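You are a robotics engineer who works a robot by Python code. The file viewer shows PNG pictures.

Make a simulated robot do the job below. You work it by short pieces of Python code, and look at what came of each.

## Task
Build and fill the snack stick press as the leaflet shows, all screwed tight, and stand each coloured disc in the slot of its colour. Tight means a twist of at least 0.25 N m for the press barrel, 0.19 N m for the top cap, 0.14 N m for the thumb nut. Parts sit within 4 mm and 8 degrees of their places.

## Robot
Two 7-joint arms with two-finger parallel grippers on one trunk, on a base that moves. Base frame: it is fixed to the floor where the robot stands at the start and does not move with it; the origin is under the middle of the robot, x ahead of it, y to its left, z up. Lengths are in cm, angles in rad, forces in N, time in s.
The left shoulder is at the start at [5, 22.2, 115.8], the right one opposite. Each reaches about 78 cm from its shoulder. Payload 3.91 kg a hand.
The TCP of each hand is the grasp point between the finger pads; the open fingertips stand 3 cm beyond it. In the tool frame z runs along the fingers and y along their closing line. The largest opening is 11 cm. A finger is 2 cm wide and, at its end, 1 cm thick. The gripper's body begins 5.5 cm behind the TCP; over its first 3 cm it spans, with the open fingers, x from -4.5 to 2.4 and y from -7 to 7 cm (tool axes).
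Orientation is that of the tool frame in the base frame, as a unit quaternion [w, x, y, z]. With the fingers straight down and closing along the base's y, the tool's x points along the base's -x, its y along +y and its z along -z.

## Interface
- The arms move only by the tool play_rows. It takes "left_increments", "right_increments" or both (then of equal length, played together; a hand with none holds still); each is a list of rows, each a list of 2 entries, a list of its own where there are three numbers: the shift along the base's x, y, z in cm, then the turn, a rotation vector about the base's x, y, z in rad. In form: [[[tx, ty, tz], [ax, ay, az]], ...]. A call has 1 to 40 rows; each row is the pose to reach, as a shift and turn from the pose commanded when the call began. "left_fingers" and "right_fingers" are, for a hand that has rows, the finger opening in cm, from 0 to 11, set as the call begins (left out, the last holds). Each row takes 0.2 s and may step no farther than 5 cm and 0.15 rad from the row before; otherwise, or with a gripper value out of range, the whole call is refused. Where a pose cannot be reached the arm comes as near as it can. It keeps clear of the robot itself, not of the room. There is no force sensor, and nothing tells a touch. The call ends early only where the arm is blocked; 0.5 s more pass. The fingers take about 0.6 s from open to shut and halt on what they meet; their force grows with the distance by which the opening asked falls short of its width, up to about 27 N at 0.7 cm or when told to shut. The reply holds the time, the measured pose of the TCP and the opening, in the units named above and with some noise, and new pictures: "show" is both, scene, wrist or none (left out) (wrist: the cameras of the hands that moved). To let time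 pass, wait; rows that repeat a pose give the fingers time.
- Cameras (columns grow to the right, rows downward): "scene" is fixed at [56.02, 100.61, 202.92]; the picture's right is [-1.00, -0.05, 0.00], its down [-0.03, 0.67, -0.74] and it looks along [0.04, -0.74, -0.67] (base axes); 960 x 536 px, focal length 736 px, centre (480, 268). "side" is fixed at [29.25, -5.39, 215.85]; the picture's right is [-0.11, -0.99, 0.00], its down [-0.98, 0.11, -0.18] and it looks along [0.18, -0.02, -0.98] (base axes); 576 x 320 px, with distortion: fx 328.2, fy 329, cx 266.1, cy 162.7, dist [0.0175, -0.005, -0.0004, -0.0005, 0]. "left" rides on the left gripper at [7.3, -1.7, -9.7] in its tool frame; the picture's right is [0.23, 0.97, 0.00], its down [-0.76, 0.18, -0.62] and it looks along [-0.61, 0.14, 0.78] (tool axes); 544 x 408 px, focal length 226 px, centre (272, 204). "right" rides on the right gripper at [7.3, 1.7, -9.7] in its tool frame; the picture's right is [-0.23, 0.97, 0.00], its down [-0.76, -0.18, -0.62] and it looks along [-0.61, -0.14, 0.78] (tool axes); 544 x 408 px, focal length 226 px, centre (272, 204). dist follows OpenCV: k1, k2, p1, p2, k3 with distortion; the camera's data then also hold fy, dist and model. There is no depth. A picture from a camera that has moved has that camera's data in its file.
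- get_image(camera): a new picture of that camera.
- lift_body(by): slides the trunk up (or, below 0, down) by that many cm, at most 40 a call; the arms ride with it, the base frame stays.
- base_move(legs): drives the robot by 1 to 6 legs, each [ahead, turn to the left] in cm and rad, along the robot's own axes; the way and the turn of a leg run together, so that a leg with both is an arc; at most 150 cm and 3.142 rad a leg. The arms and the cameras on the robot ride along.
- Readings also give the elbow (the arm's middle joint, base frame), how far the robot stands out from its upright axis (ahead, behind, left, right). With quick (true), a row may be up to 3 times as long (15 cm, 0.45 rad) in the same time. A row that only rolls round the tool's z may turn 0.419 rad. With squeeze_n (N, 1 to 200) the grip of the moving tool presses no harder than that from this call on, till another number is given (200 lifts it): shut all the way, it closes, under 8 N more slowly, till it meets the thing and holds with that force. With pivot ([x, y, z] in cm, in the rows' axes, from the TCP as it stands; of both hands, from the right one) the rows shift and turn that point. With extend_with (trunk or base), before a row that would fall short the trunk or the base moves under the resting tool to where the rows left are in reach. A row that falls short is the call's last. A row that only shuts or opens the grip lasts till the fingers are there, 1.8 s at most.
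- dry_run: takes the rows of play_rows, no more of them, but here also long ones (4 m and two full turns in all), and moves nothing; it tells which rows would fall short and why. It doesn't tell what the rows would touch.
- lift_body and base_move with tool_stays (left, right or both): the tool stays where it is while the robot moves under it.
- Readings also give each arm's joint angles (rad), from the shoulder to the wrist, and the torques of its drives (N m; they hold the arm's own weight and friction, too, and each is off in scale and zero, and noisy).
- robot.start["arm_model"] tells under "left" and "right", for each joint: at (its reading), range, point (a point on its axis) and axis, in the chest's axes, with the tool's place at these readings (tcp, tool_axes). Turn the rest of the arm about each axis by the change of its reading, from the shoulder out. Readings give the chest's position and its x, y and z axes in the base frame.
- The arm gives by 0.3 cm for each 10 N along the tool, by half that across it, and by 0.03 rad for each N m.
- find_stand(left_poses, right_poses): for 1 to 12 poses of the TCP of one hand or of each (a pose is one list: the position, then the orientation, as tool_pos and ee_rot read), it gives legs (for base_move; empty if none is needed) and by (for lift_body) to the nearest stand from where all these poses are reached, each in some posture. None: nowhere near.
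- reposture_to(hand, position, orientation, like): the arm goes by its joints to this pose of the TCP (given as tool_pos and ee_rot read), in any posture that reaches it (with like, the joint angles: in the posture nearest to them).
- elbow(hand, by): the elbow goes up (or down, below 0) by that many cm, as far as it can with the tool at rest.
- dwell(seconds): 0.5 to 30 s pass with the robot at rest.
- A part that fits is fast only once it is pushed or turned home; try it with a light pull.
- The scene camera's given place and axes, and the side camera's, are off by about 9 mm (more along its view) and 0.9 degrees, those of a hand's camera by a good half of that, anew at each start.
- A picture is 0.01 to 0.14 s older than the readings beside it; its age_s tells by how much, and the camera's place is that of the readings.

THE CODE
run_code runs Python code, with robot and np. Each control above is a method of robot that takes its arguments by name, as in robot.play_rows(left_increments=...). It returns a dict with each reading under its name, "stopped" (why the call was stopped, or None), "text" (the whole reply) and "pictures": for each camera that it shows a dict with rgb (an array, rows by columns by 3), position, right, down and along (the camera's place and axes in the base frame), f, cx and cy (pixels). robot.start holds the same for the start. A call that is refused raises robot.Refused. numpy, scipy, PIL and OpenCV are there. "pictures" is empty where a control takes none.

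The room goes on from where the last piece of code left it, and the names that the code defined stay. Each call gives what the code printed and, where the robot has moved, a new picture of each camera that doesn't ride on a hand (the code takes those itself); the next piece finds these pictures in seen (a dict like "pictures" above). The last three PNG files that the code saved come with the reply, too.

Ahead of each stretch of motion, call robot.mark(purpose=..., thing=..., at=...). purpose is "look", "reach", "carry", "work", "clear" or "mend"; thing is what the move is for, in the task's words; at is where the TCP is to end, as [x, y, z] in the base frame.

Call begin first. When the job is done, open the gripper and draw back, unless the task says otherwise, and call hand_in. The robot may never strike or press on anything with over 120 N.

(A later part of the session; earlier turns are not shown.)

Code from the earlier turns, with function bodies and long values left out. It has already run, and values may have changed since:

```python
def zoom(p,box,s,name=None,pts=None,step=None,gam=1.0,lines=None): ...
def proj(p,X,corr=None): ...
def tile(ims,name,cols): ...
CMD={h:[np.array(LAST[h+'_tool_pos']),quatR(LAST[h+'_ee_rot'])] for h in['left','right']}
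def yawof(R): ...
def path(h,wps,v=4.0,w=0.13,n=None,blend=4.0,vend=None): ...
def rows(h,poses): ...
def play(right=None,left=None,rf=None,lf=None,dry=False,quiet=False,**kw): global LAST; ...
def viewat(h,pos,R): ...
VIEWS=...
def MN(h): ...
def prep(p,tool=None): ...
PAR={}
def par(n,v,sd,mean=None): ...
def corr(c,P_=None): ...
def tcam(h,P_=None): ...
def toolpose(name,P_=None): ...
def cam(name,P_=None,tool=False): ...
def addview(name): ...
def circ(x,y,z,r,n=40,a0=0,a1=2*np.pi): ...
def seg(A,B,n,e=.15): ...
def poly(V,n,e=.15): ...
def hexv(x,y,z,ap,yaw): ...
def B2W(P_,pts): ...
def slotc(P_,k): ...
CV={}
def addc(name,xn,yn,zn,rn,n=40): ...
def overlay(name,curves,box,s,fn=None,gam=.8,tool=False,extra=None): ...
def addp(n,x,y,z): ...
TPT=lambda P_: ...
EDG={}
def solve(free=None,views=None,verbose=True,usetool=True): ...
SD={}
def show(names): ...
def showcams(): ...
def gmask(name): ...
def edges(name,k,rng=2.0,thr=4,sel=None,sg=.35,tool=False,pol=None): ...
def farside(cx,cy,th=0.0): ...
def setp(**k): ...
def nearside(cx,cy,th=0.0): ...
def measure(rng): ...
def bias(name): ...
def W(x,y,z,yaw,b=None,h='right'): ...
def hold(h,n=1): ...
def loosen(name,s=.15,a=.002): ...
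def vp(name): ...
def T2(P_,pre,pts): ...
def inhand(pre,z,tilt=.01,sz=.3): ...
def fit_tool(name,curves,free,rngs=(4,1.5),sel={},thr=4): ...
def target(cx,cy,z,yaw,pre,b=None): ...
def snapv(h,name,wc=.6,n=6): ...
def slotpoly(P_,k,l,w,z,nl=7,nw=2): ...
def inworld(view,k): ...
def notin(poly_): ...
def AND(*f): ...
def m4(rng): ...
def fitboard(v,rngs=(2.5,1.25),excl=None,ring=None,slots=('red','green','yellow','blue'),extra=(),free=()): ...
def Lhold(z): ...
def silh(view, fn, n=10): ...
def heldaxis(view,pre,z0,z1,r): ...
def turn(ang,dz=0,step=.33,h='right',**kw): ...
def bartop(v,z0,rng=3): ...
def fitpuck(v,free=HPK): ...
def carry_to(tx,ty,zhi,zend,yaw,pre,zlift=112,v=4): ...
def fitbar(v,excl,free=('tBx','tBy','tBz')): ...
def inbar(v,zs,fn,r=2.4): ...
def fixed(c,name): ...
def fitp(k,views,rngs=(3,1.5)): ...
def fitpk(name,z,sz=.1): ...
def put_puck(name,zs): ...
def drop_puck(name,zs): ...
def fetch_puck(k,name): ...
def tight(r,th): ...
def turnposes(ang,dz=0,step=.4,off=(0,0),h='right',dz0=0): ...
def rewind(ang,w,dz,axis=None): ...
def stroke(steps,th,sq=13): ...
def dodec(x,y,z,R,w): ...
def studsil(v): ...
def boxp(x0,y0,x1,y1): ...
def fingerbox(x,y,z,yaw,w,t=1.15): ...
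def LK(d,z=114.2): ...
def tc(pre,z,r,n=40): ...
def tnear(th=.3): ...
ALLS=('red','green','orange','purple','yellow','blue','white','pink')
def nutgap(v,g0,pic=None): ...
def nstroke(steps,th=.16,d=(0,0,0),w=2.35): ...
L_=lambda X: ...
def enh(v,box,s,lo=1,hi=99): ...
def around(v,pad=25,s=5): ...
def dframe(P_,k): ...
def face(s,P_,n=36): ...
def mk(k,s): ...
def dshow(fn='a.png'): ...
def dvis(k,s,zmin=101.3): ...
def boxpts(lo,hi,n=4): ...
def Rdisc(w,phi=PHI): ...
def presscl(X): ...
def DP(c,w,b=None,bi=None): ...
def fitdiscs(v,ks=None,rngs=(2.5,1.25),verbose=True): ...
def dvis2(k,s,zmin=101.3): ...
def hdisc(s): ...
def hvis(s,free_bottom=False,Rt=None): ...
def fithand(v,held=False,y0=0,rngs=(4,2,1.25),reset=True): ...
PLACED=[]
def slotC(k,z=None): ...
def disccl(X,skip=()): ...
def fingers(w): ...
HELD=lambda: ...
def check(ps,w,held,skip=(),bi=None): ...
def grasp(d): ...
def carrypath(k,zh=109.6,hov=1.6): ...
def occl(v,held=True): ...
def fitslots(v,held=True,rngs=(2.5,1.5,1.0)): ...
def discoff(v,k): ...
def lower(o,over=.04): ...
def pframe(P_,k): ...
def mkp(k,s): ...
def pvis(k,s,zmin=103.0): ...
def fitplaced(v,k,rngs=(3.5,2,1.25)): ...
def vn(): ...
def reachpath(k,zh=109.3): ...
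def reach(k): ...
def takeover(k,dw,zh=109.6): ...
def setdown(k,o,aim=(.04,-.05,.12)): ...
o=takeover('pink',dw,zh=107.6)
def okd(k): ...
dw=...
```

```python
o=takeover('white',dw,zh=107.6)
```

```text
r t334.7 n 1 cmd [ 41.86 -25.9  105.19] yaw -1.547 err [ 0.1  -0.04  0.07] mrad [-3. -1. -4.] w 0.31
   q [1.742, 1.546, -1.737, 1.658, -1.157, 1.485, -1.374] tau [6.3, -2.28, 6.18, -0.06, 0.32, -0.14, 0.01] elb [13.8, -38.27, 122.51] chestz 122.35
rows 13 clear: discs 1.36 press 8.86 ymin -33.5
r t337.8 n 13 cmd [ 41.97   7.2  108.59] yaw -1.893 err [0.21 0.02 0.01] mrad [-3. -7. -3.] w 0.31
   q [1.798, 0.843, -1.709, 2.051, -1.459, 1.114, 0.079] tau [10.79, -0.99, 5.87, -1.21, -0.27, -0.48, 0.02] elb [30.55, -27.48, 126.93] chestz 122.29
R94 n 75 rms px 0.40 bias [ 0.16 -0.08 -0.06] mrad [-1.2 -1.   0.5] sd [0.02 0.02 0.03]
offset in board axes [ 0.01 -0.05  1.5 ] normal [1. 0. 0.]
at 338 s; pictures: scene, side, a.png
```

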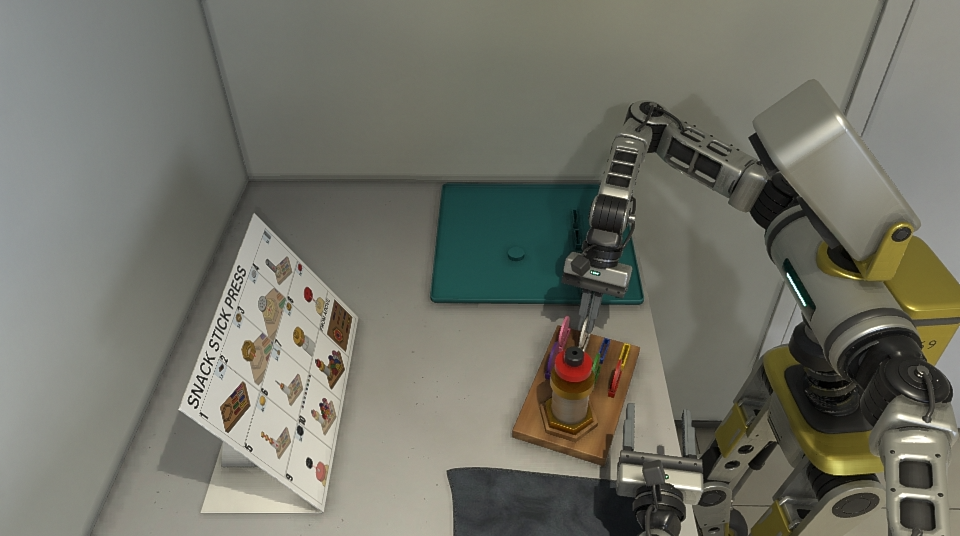

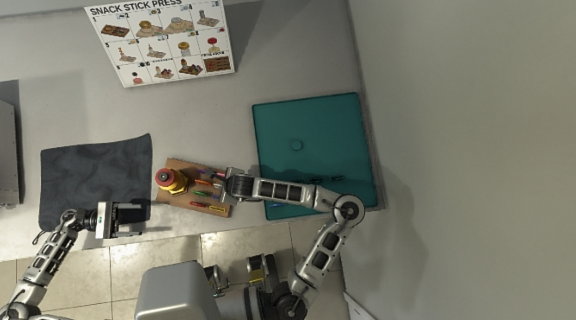

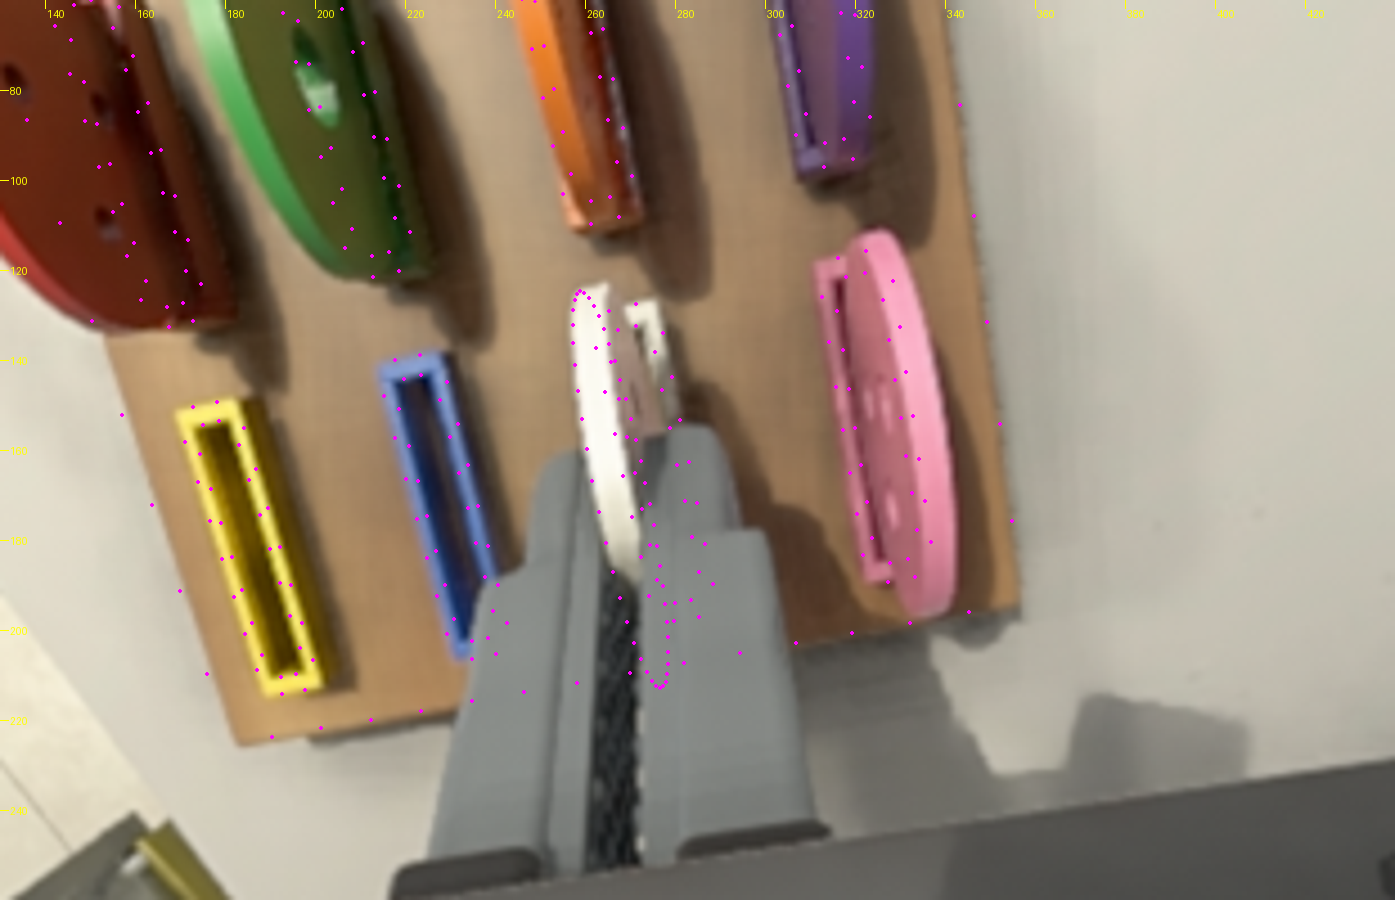

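```python
setdown('white',o,aim=(.0,-.02,.03))
BIT=np.array([.17,.08,.08])
if okd('white'): v,dw=reach('blue')
```

```text
r t338.8 n 4 cmd [ 41.96   7.23 107.12] yaw -1.893 err [ 0.07  0.09 -0.01] mrad [-3. -7. -3.] w 0.31
   q [1.77, 0.843, -1.724, 2.058, -1.496, 1.089, 0.087] tau [11.01, -0.77, 6.01, -1.07, -0.1, -0.37, -0.07] elb [30.53, -27.51, 125.92] chestz 122.29
dtau [ 0.22  0.22  0.14  0.14  0.17  0.11 -0.09]
R95 n 64 rms px 0.27 bias [ 0.08 -0.07  0.04] mrad [-2.9 -3.5 -0.1] sd [0.02 0.02 0.02]
R95/pFwhite:0.6 R95/pNwhite:0.5
px_white=-0.029±0.009, py_white=-0.077±0.014, pz_white=0.171±0.061, pl_white=0.002±0.003, pw_white=0.003±0.002
rows 10 clear: discs 0.77 press 9.87 ymin -18.9
r t341.9 n 10 cmd [ 34.4  -11.09 105.18] yaw -1.547 err [ 0.07  0.03 -0.  ] mrad [ 3.  2. -6.] w 1.99
   q [1.682, 1.553, -1.672, 2.243, -1.257, 1.281, -0.819] tau [5.32, -1.44, 5.01, 0.18, 0.1, -0.38, 0.07] elb [13.55, -38.37, 122.45] chestz 122.27
n 48 rms 0.46
Dx=0.079±0.031, Dy=0.130±0.010, Dz=2.965±0.052, Da=0.002±0.003, Dw=-0.007±0.002
R96 bias [ 0.05  0.05 -0.03] mrad [ 2.3  2.2 -6.1]
world fit gives [0.06 0.12 3.01]
at 342 s; pictures: scene, side, b.png, a.png
```

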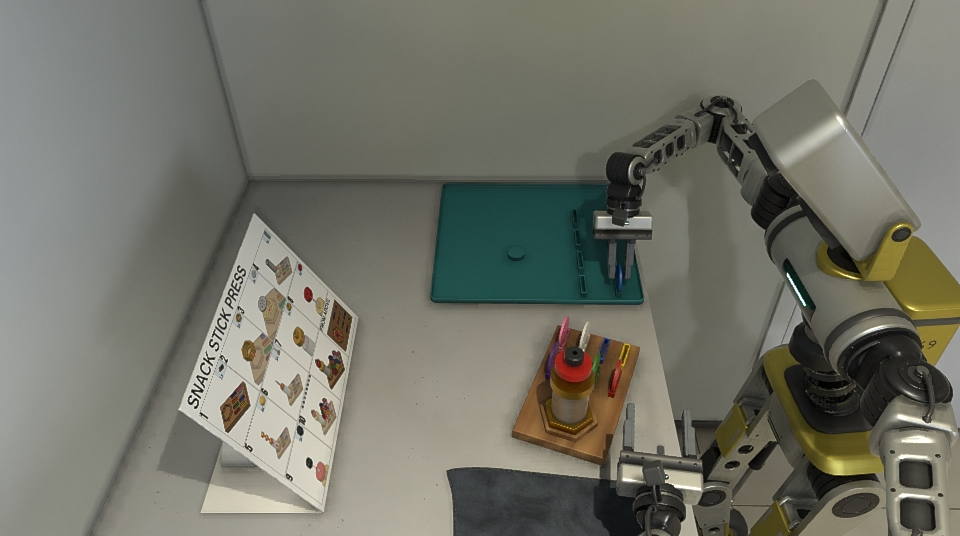

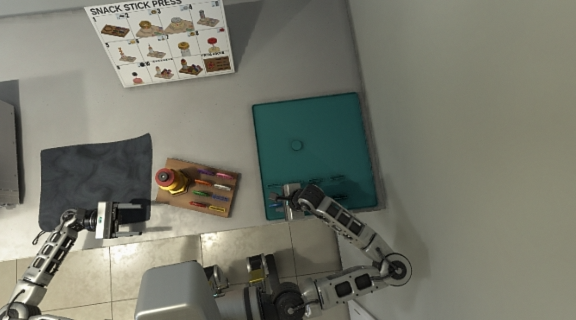

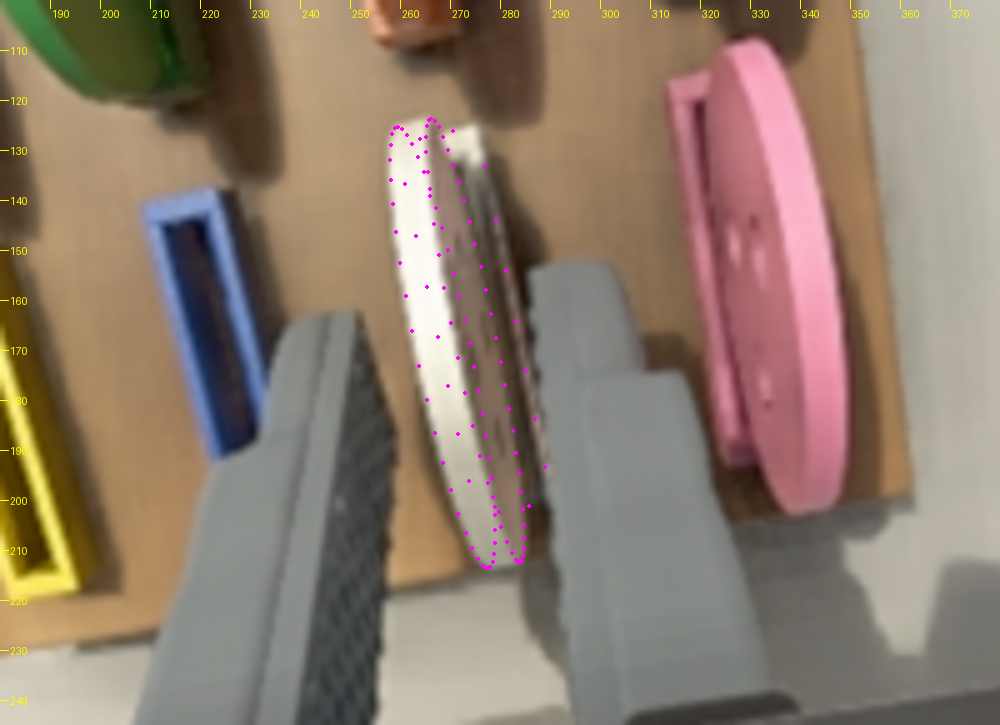

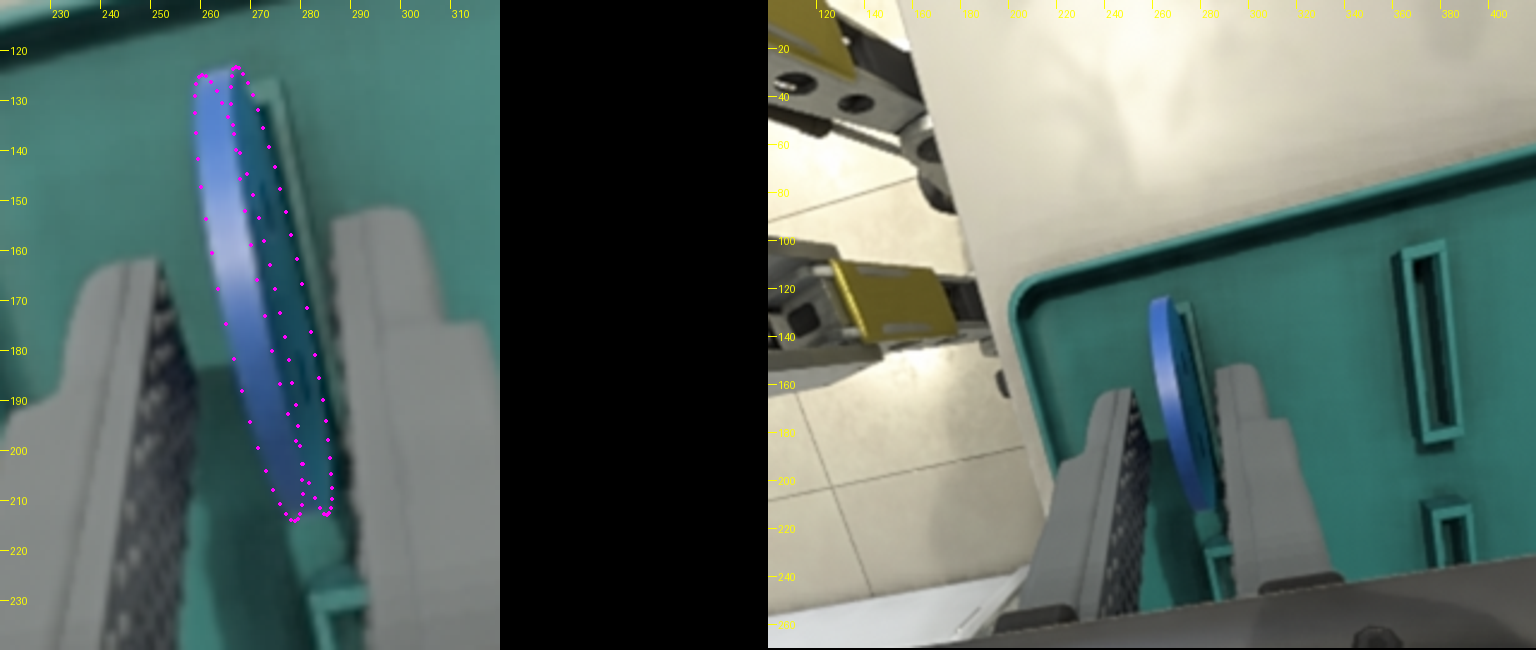

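```python
BIB=np.array([.14,-.05,.02])
o=takeover('blue',dw,zh=107.6)
```

```text
r t343.0 n 1 cmd [ 34.52 -11.09 105.18] yaw -1.547 err [-0.   -0.02 -0.03] mrad [ 3.  5. -7.] w 0.3
   q [1.682, 1.548, -1.672, 2.238, -1.257, 1.281, -0.819] tau [5.68, -0.9, 5.38, 0.04, 0.18, -0.32, -0.01] elb [13.15, -38.33, 122.53] chestz 122.27
rows 10 clear: discs 1.26 press 8.77 ymin -18.7
r t345.6 n 10 cmd [ 38.38   8.47 108.44] yaw -1.893 err [ 0.17 -0.   -0.03] mrad [ 3. -5. -4.] w 0.3
   q [1.812, 0.833, -1.709, 2.176, -1.511, 1.101, 0.232] tau [10.98, -0.07, 5.82, -0.71, -0.13, -0.37, -0.05] elb [30.82, -27.14, 127.04] chestz 122.28
R97 n 32 rms px 0.48 bias [ 0.1  -0.03  0.03] mrad [ 3.9 -2.7  0.1] sd [0.04 0.03 0.09]
offset in board axes [-0.04  0.02  1.62] normal [1. 0. 0.]
at 346 s; pictures: scene, side, a.png
```

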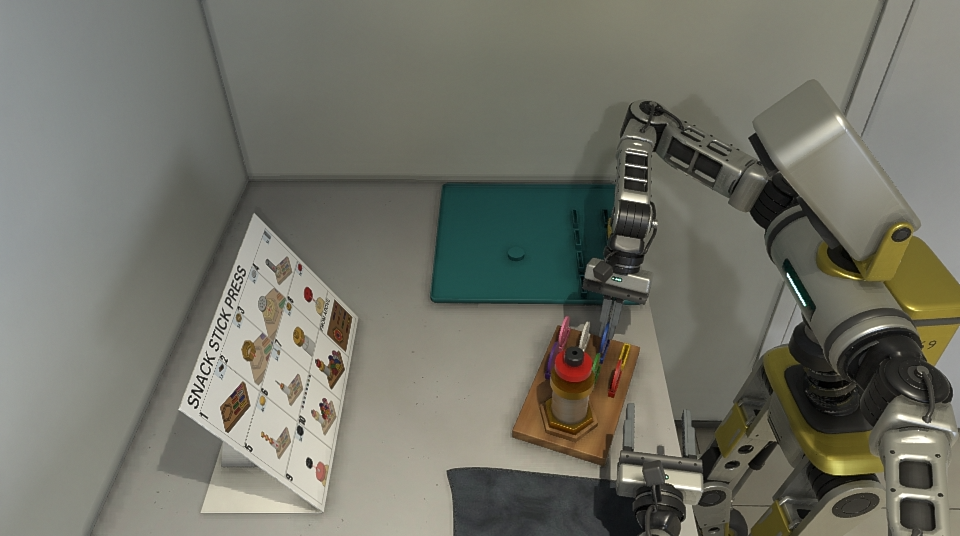

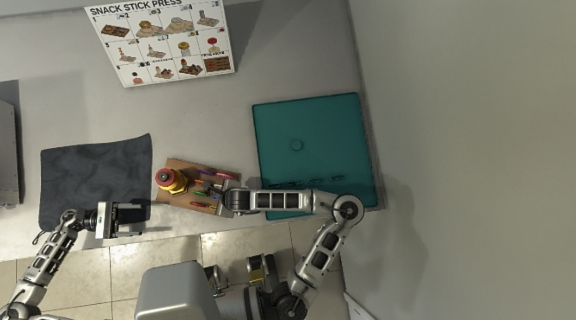

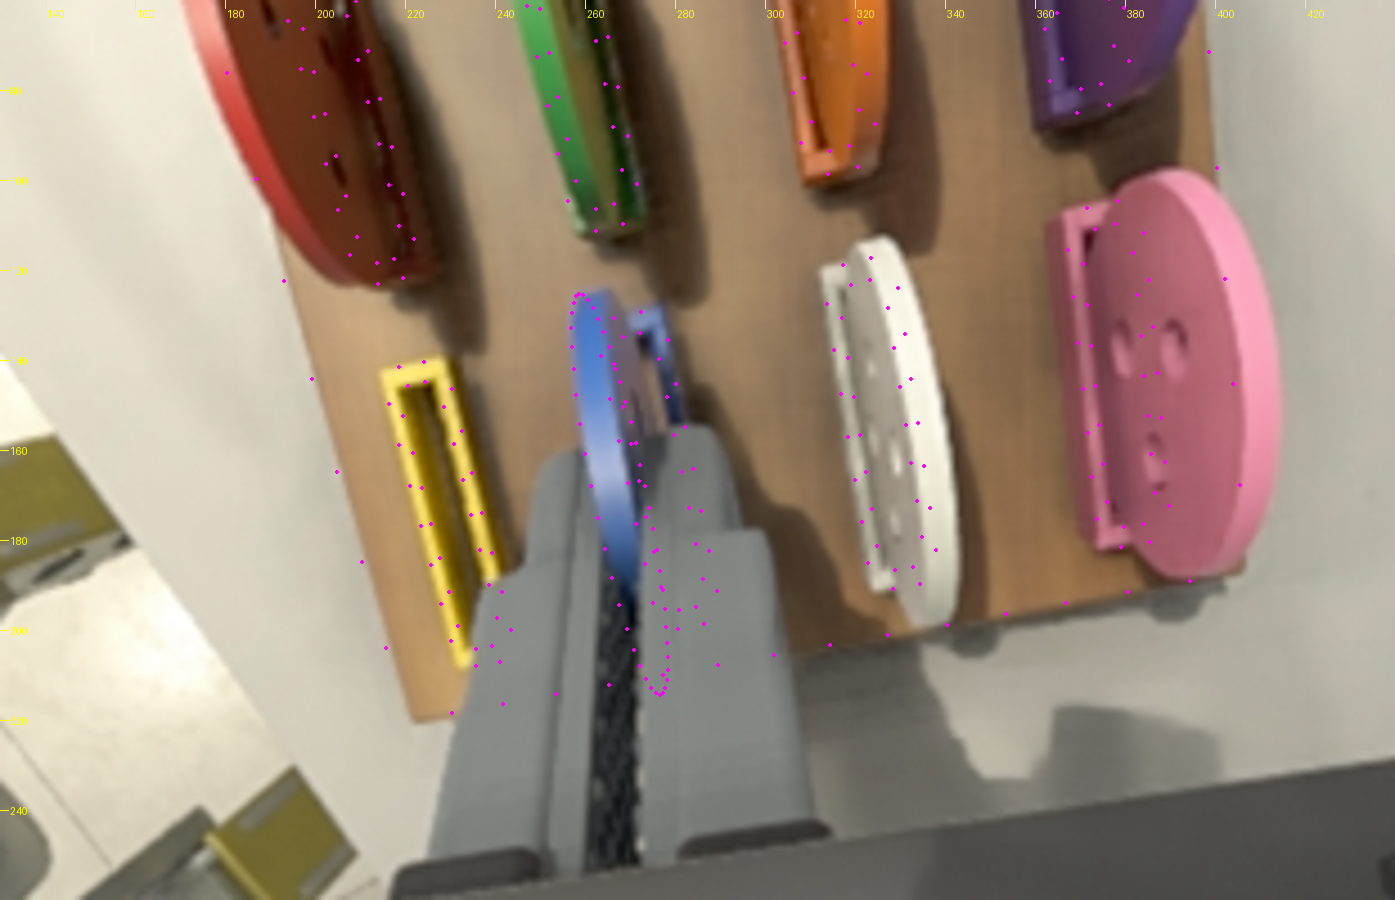

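```python
def fitslots(v,held=True,rngs=(2.5,1.5,1.0)):
    for rng in rngs:
        ex=occl(v,held)
        edges(v,'board',rng=rng,thr=8,sg=.7,sel=ex)
        for k in ALLS:
            edges(v,'so_'+k,rng=min(rng,1.5),thr=6,sel=ex); edges(v,'si_'+k,rng=min(rng,1.25),thr=6,sel=ex)
        for k in (PLACED if held else PLACED[:-1]):
            for a,s in(('pF',1),('pN',-1)): edges(v,a+k,rng=min(rng,2),thr=6,sel=pvis(k,s,104.),sg=1.0)
        solve(free=vp(v),views=[v],verbose=False)
    n=sum(len(e[0]) for e in EDG[v].values()); c=cam(v)
    res=np.concatenate([((proj(c,CV[k](PAR)[i,0])-uv)*nr).sum(1) for k,(i,uv,nr,sg) in EDG[v].items()])
    b=bias(v); print(v,'n',n,'rms px %.2f'%np.sqrt(np.mean(res**2)),'bias',np.round(b[0],3),'mrad',np.round(b[1]*1000,1),'sd',np.round([SD[n_] for n_ in vp(v)[:3]],3)); return b
fitslots('R97'); o2,_=discoff('R97','blue')
setdown('blue',(o+o2)/2,aim=(.0,-.02,.10))
BIT=np.array([.12,.09,.06])
if okd('blue'): v,dw=reach('yellow')
```

```text
R97 n 235 rms px 0.38 bias [ 0.1  -0.07  0.03] mrad [ 8.9 -1.6 -1.1] sd [0.01 0.01 0.01]
offset in board axes [-0.03 -0.01  1.62] normal [ 1. -0. -0.]
r t346.6 n 4 cmd [ 38.41   8.44 106.91] yaw -1.893 err [0.18 0.05 0.19] mrad [ 3. -6. -3.] w 0.3
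   q [1.78, 0.831, -1.726, 2.176, -1.553, 1.079, 0.236] tau [8.64, -0.06, 4.43, -0.34, -0.28, -0.29, -0.05] elb [30.72, -27.17, 126.74] chestz 122.28
dtau [-2.34  0.01 -1.39  0.37 -0.15  0.08  0.  ]
R98 n 203 rms px 0.37 bias [ 0.18 -0.04  0.02] mrad [11.   5.3 -0.2] sd [0.01 0.01 0.01]
R98/pFblue:0.4 R98/pNblue:0.5
px_blue=0.075±0.009, py_blue=-0.098±0.012, pz_blue=0.076±0.055, pl_blue=0.001±0.003, pw_blue=0.001±0.002
rows 14 clear: discs 0.63 press 9.67 ymin -33.9
r t350.4 n 14 cmd [ 34.84 -26.07 105.2 ] yaw -1.547 err [ 0.17 -0.02 -0.02] mrad [ 3.  2. -7.] w 2.01
   q [1.726, 1.778, -1.681, 1.906, -1.176, 1.524, -1.335] tau [3.34, -1.13, 5.65, 0.45, 0.23, -0.18, -0.02] elb [6.7, -39.18, 121.31] chestz 121.98
n 48 rms 0.53
Dx=0.055±0.027, Dy=0.037±0.010, Dz=2.996±0.049, Da=0.001±0.003, Dw=-0.009±0.002
R99 bias [ 0.1   0.07 -0.02] mrad [ 2.5  3.5 -7.8]
world fit gives [0.04 0.02 3.03]
at 350 s; pictures: scene, side, b.png, a.png
```

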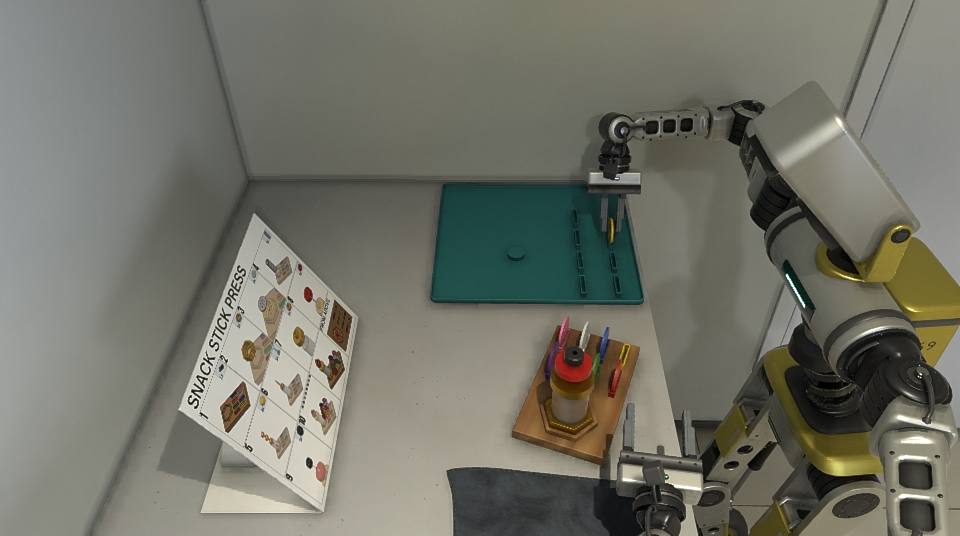

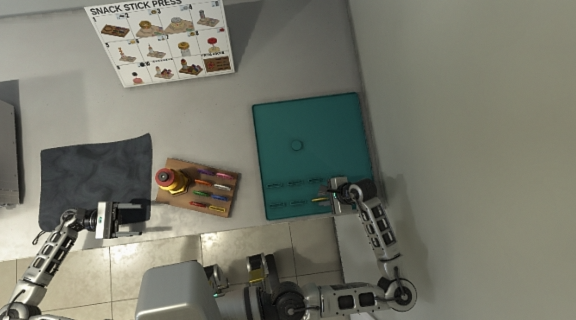

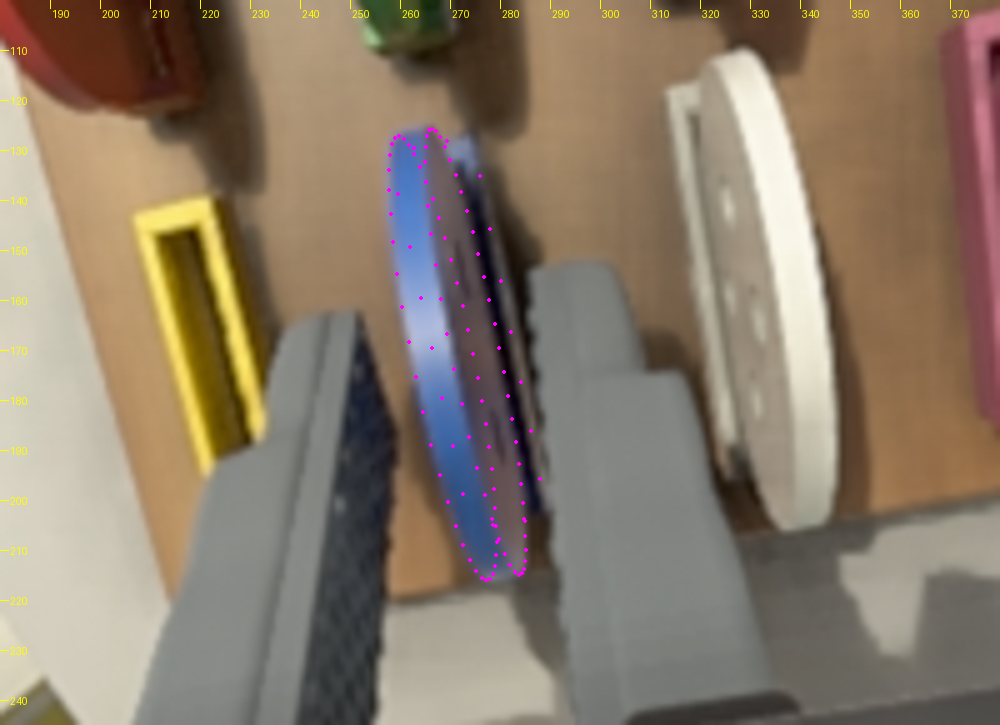

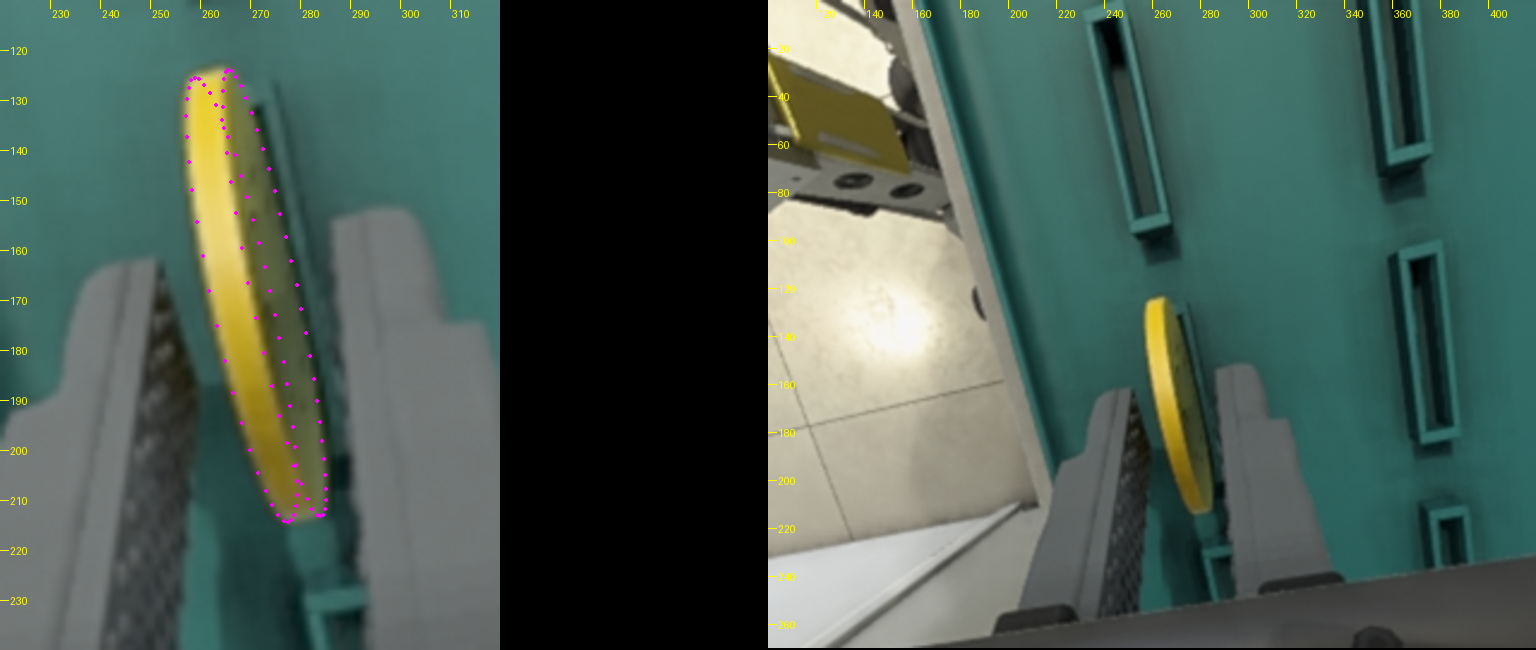

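```python
o=takeover('yellow',dw,zh=107.6)
```

```text
r t350.9 n 1 cmd [ 34.86 -26.07 105.2 ] yaw -1.547 err [0.24 0.04 0.01] mrad [ 3. -1. -5.] w 0.29
   q [1.726, 1.778, -1.679, 1.906, -1.176, 1.524, -1.337] tau [4.1, -2.22, 5.89, -0.3, 0.34, -0.2, 0.06] elb [6.7, -39.18, 121.31] chestz 121.98
rows 14 clear: discs 1.26 press 9.80 ymin -33.7
r t354.0 n 14 cmd [ 34.77   9.69 108.46] yaw -1.893 err [ 0.06 -0.05  0.07] mrad [ 2. -5.  2.] w 0.29
   q [1.824, 0.799, -1.7, 2.286, -1.56, 1.103, 0.386] tau [9.72, -0.22, 5.47, -0.61, -0.33, -0.49, -0.03] elb [31.19, -26.53, 127.79] chestz 122.39
R100 n 232 rms px 0.46 bias [ 0.14 -0.11  0.17] mrad [8.4 0.6 2.6] sd [0.01 0.02 0.02]
offset in board axes [ 0.01 -0.04  1.76] normal [ 1.  0. -0.]
at 354 s; pictures: scene, side, a.png
```

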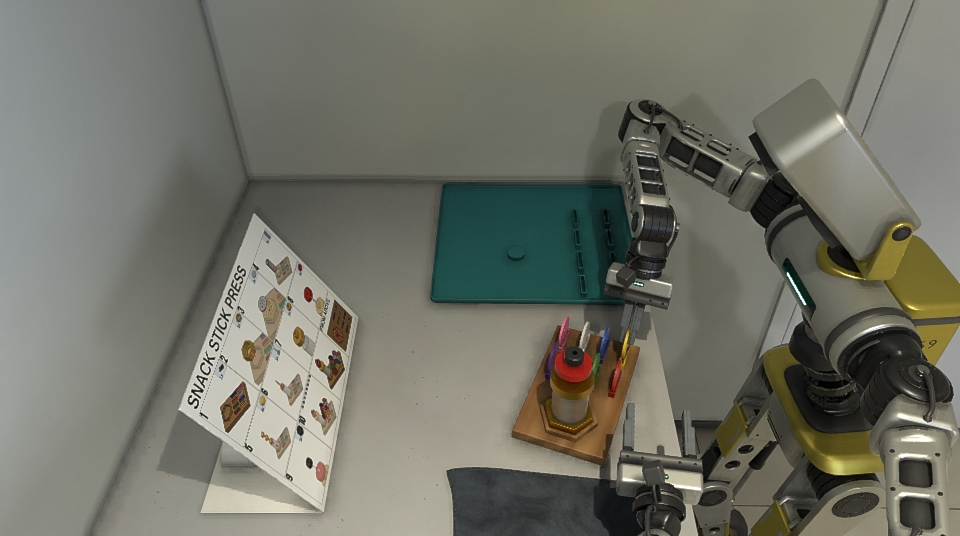

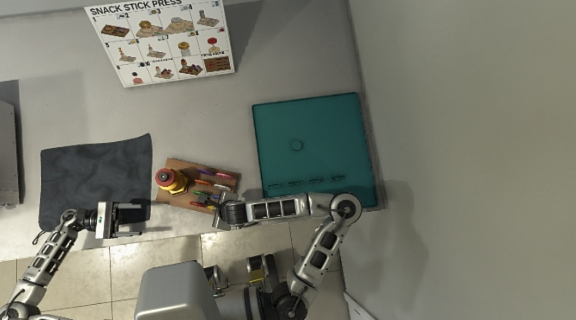

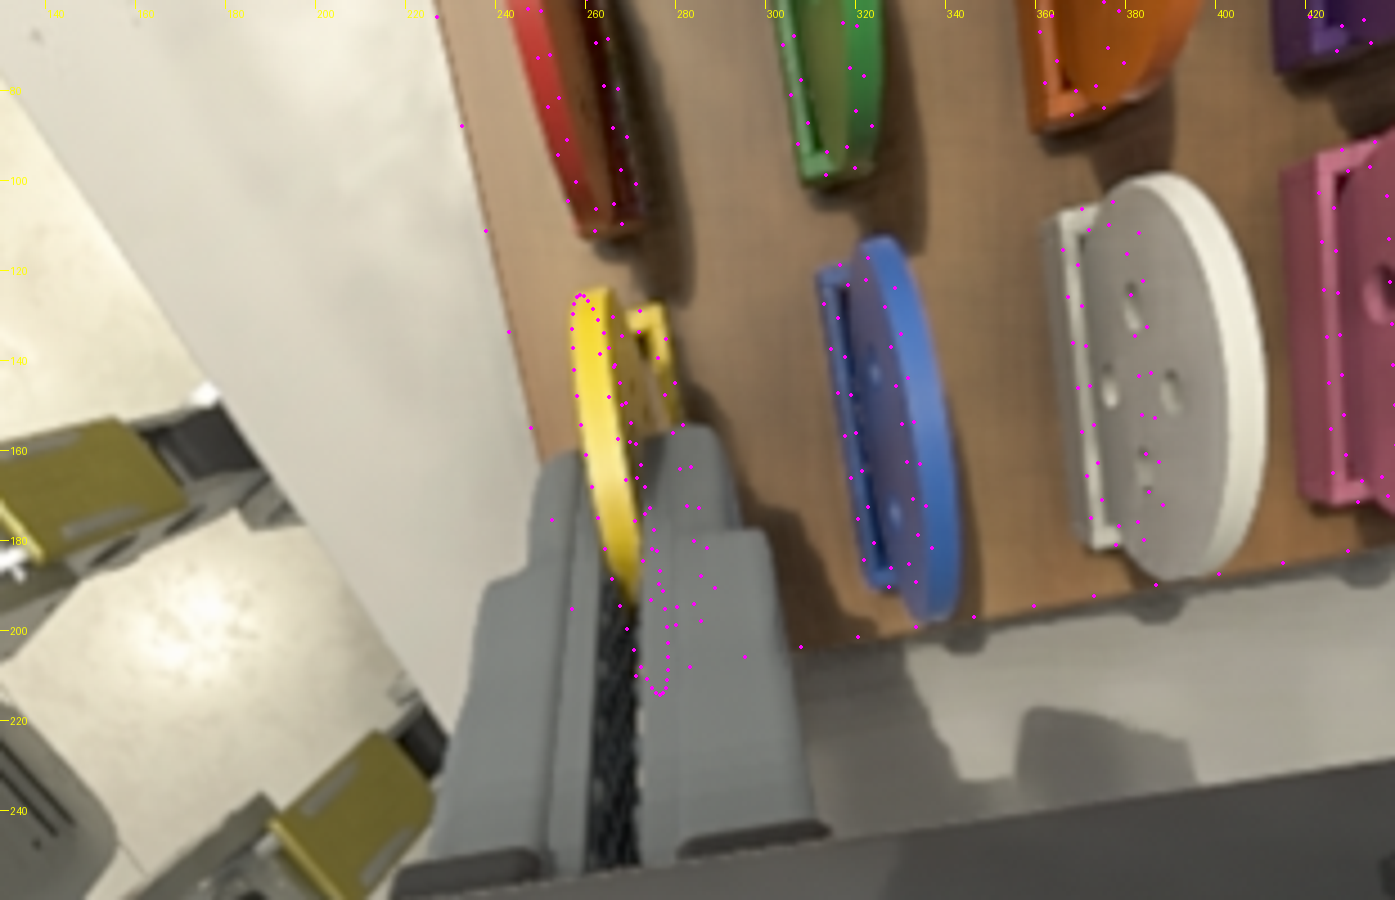

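```python
setdown('yellow',o,aim=(.0,-.02,.27))
```

```text
r t355.1 n 4 cmd [ 34.76   9.71 106.97] yaw -1.893 err [0.13 0.02 0.05] mrad [ 2. -3. -7.] w 0.29
   q [1.792, 0.798, -1.723, 2.293, -1.618, 1.084, 0.408] tau [9.44, 0.1, 5.1, -0.18, -0.21, -0.33, -0.03] elb [31.41, -26.67, 126.99] chestz 122.39
dtau [-0.28  0.32 -0.37  0.43  0.12  0.16  0.  ]
R101 n 198 rms px 0.51 bias [ 0.16 -0.12  0.08] mrad [ 7.5  2.7 -4.6] sd [0.01 0.02 0.02]
R101/pFyellow:0.5 R101/pNyellow:0.4
px_yellow=0.041±0.008, py_yellow=-0.112±0.013, pz_yellow=0.137±0.058, pl_yellow=0.009±0.003, pw_yellow=-0.000±0.002
at 356 s; pictures: scene, side, b.png
```

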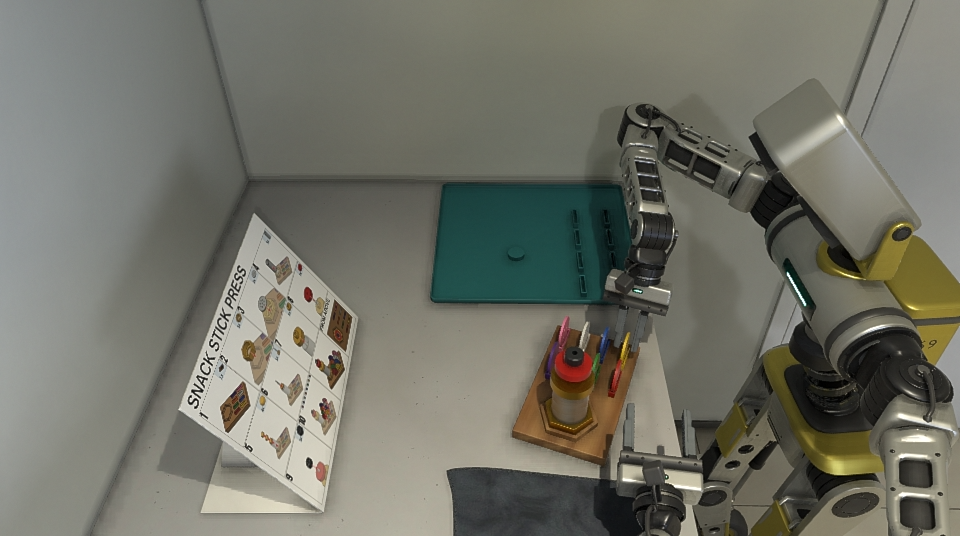

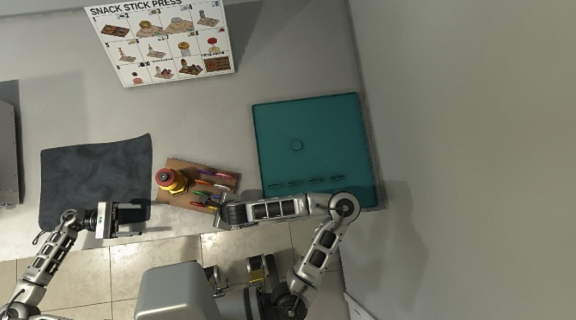

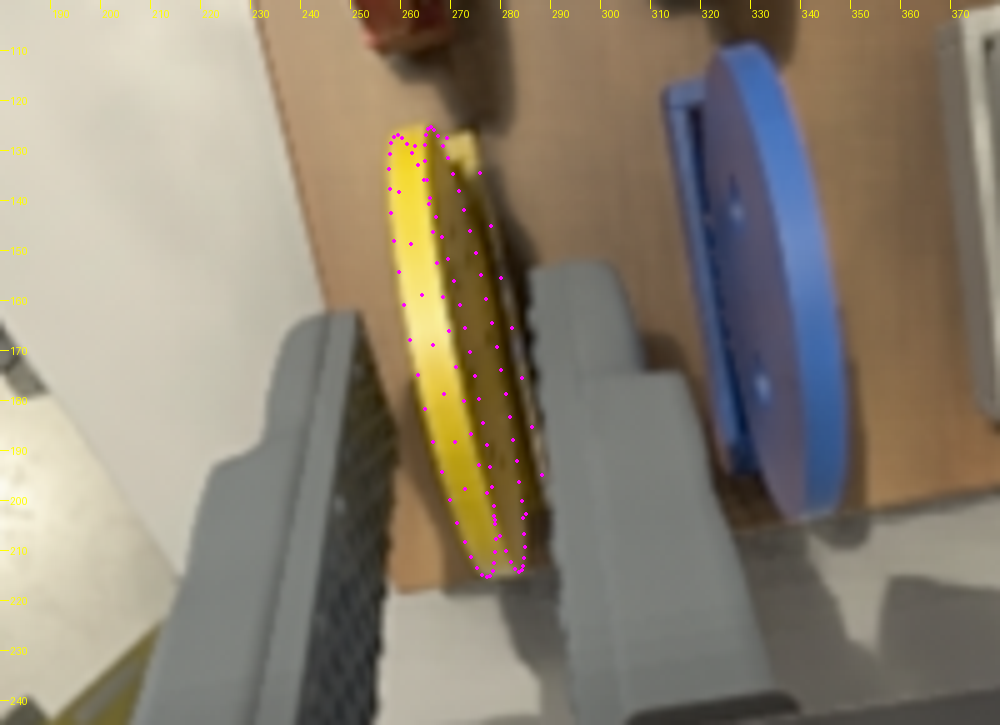

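```python
p0,R0=CMD['right']; p0=p0.copy()
end=p0+[1.0,-5,13]
robot.mark(purpose="clear",thing="yellow disc",at=list(map(float,end)))
rp=[(p0+[0,0,z],R0) for z in(1.0,3.2,5.6)]; check(rp,2.0,False)
r=play(right=rp,quiet=True)
rp=path('right',[(end,R0)],v=3); check(rp,8,False); t=play(right=rp,dry=True); print(t)
assert t.startswith('every')
r=play(right=rp,rf=8)
snapv('right','R102',n=10); snapv('left','L102',n=10); fixed('scene','S5'); fixed('side','D5')
loosen('R102',.2,.003); fitslots('R102',held=False)
for k in ALLS: fitplaced('R102',k,rngs=(2,1.25))
zoom(VIEWS['R102'],(170,0,470,240),4.5,'a.png')
tile([zoom(VIEWS['S5'],(495,305,665,475),5),zoom(VIEWS['L102'],(20,40,290,270),3.7)],'b.png',2)
```

```text
rows 3 clear: discs 0.69 press 9.81 ymin 0.3
rows 5 clear: discs 2.71 press 11.86 ymin -4.7
every row is in reach
r t358.0 n 5 cmd [ 35.76   4.71 119.97] yaw -1.893 err [ 0.04  0.03 -0.07] mrad [ 3.  3. -8.] w 7.98
   q [2.012, 0.948, -1.496, 2.169, -1.169, 1.358, 0.162] tau [9.5, -1.18, 5.39, -1.9, -0.14, -0.33, 0.02] elb [27.08, -29.82, 130.67] chestz 122.39
R102 n 277 rms px 0.36 bias [ 0.15 -0.07  0.15] mrad [ 5.8  3.5 -9.1] sd [0.04 0.05 0.04]
R102/pFred:0.5 R102/pNred:0.6
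px_red=-0.080±0.025, py_red=0.038±0.056, pz_red=-0.119±0.132, pl_red=0.001±0.006, pw_red=0.005±0.003
R102/pFgreen:0.8 R102/pNgreen:1.8
px_green=0.043±0.021, py_green=-0.043±0.181, pz_green=0.008±0.190, pl_green=0.010±0.009, pw_green=0.011±0.004
R102/pForange:0.6 R102/pNorange:0.8
px_orange=0.087±0.020, py_orange=0.046±0.054, pz_orange=0.070±0.132, pl_orange=-0.006±0.005, pw_orange=0.010±0.003
R102/pFpurple:0.5 R102/pNpurple:0.6
px_purple=-0.043±0.041, py_purple=-0.123±0.049, pz_purple=0.042±0.168, pl_purple=0.012±0.008, pw_purple=-0.007±0.005
R102/pFyellow:0.6 R102/pNyellow:0.5
px_yellow=-0.038±0.028, py_yellow=-0.017±0.026, pz_yellow=-0.089±0.138, pl_yellow=0.011±0.007, pw_yellow=-0.000±0.004
R102/pFblue:0.6 R102/pNblue:1.3
px_blue=0.033±0.020, py_blue=0.006±0.168, pz_blue=0.179±0.191, pl_blue=0.022±0.009, pw_blue=0.003±0.004
R102/pFwhite:0.6 R102/pNwhite:1.1
px_white=-0.058±0.020, py_white=-0.073±0.027, pz_white=0.298±0.135, pl_white=-0.003±0.006, pw_white=-0.006±0.004
R102/pFpink:0.4 R102/pNpink:0.6
px_pink=-0.056±0.029, py_pink=-0.077±0.019, pz_pink=0.399±0.103, pl_pink=0.003±0.006, pw_pink=-0.001±0.004
at 358 s; pictures: scene, side, a.png, b.png
```

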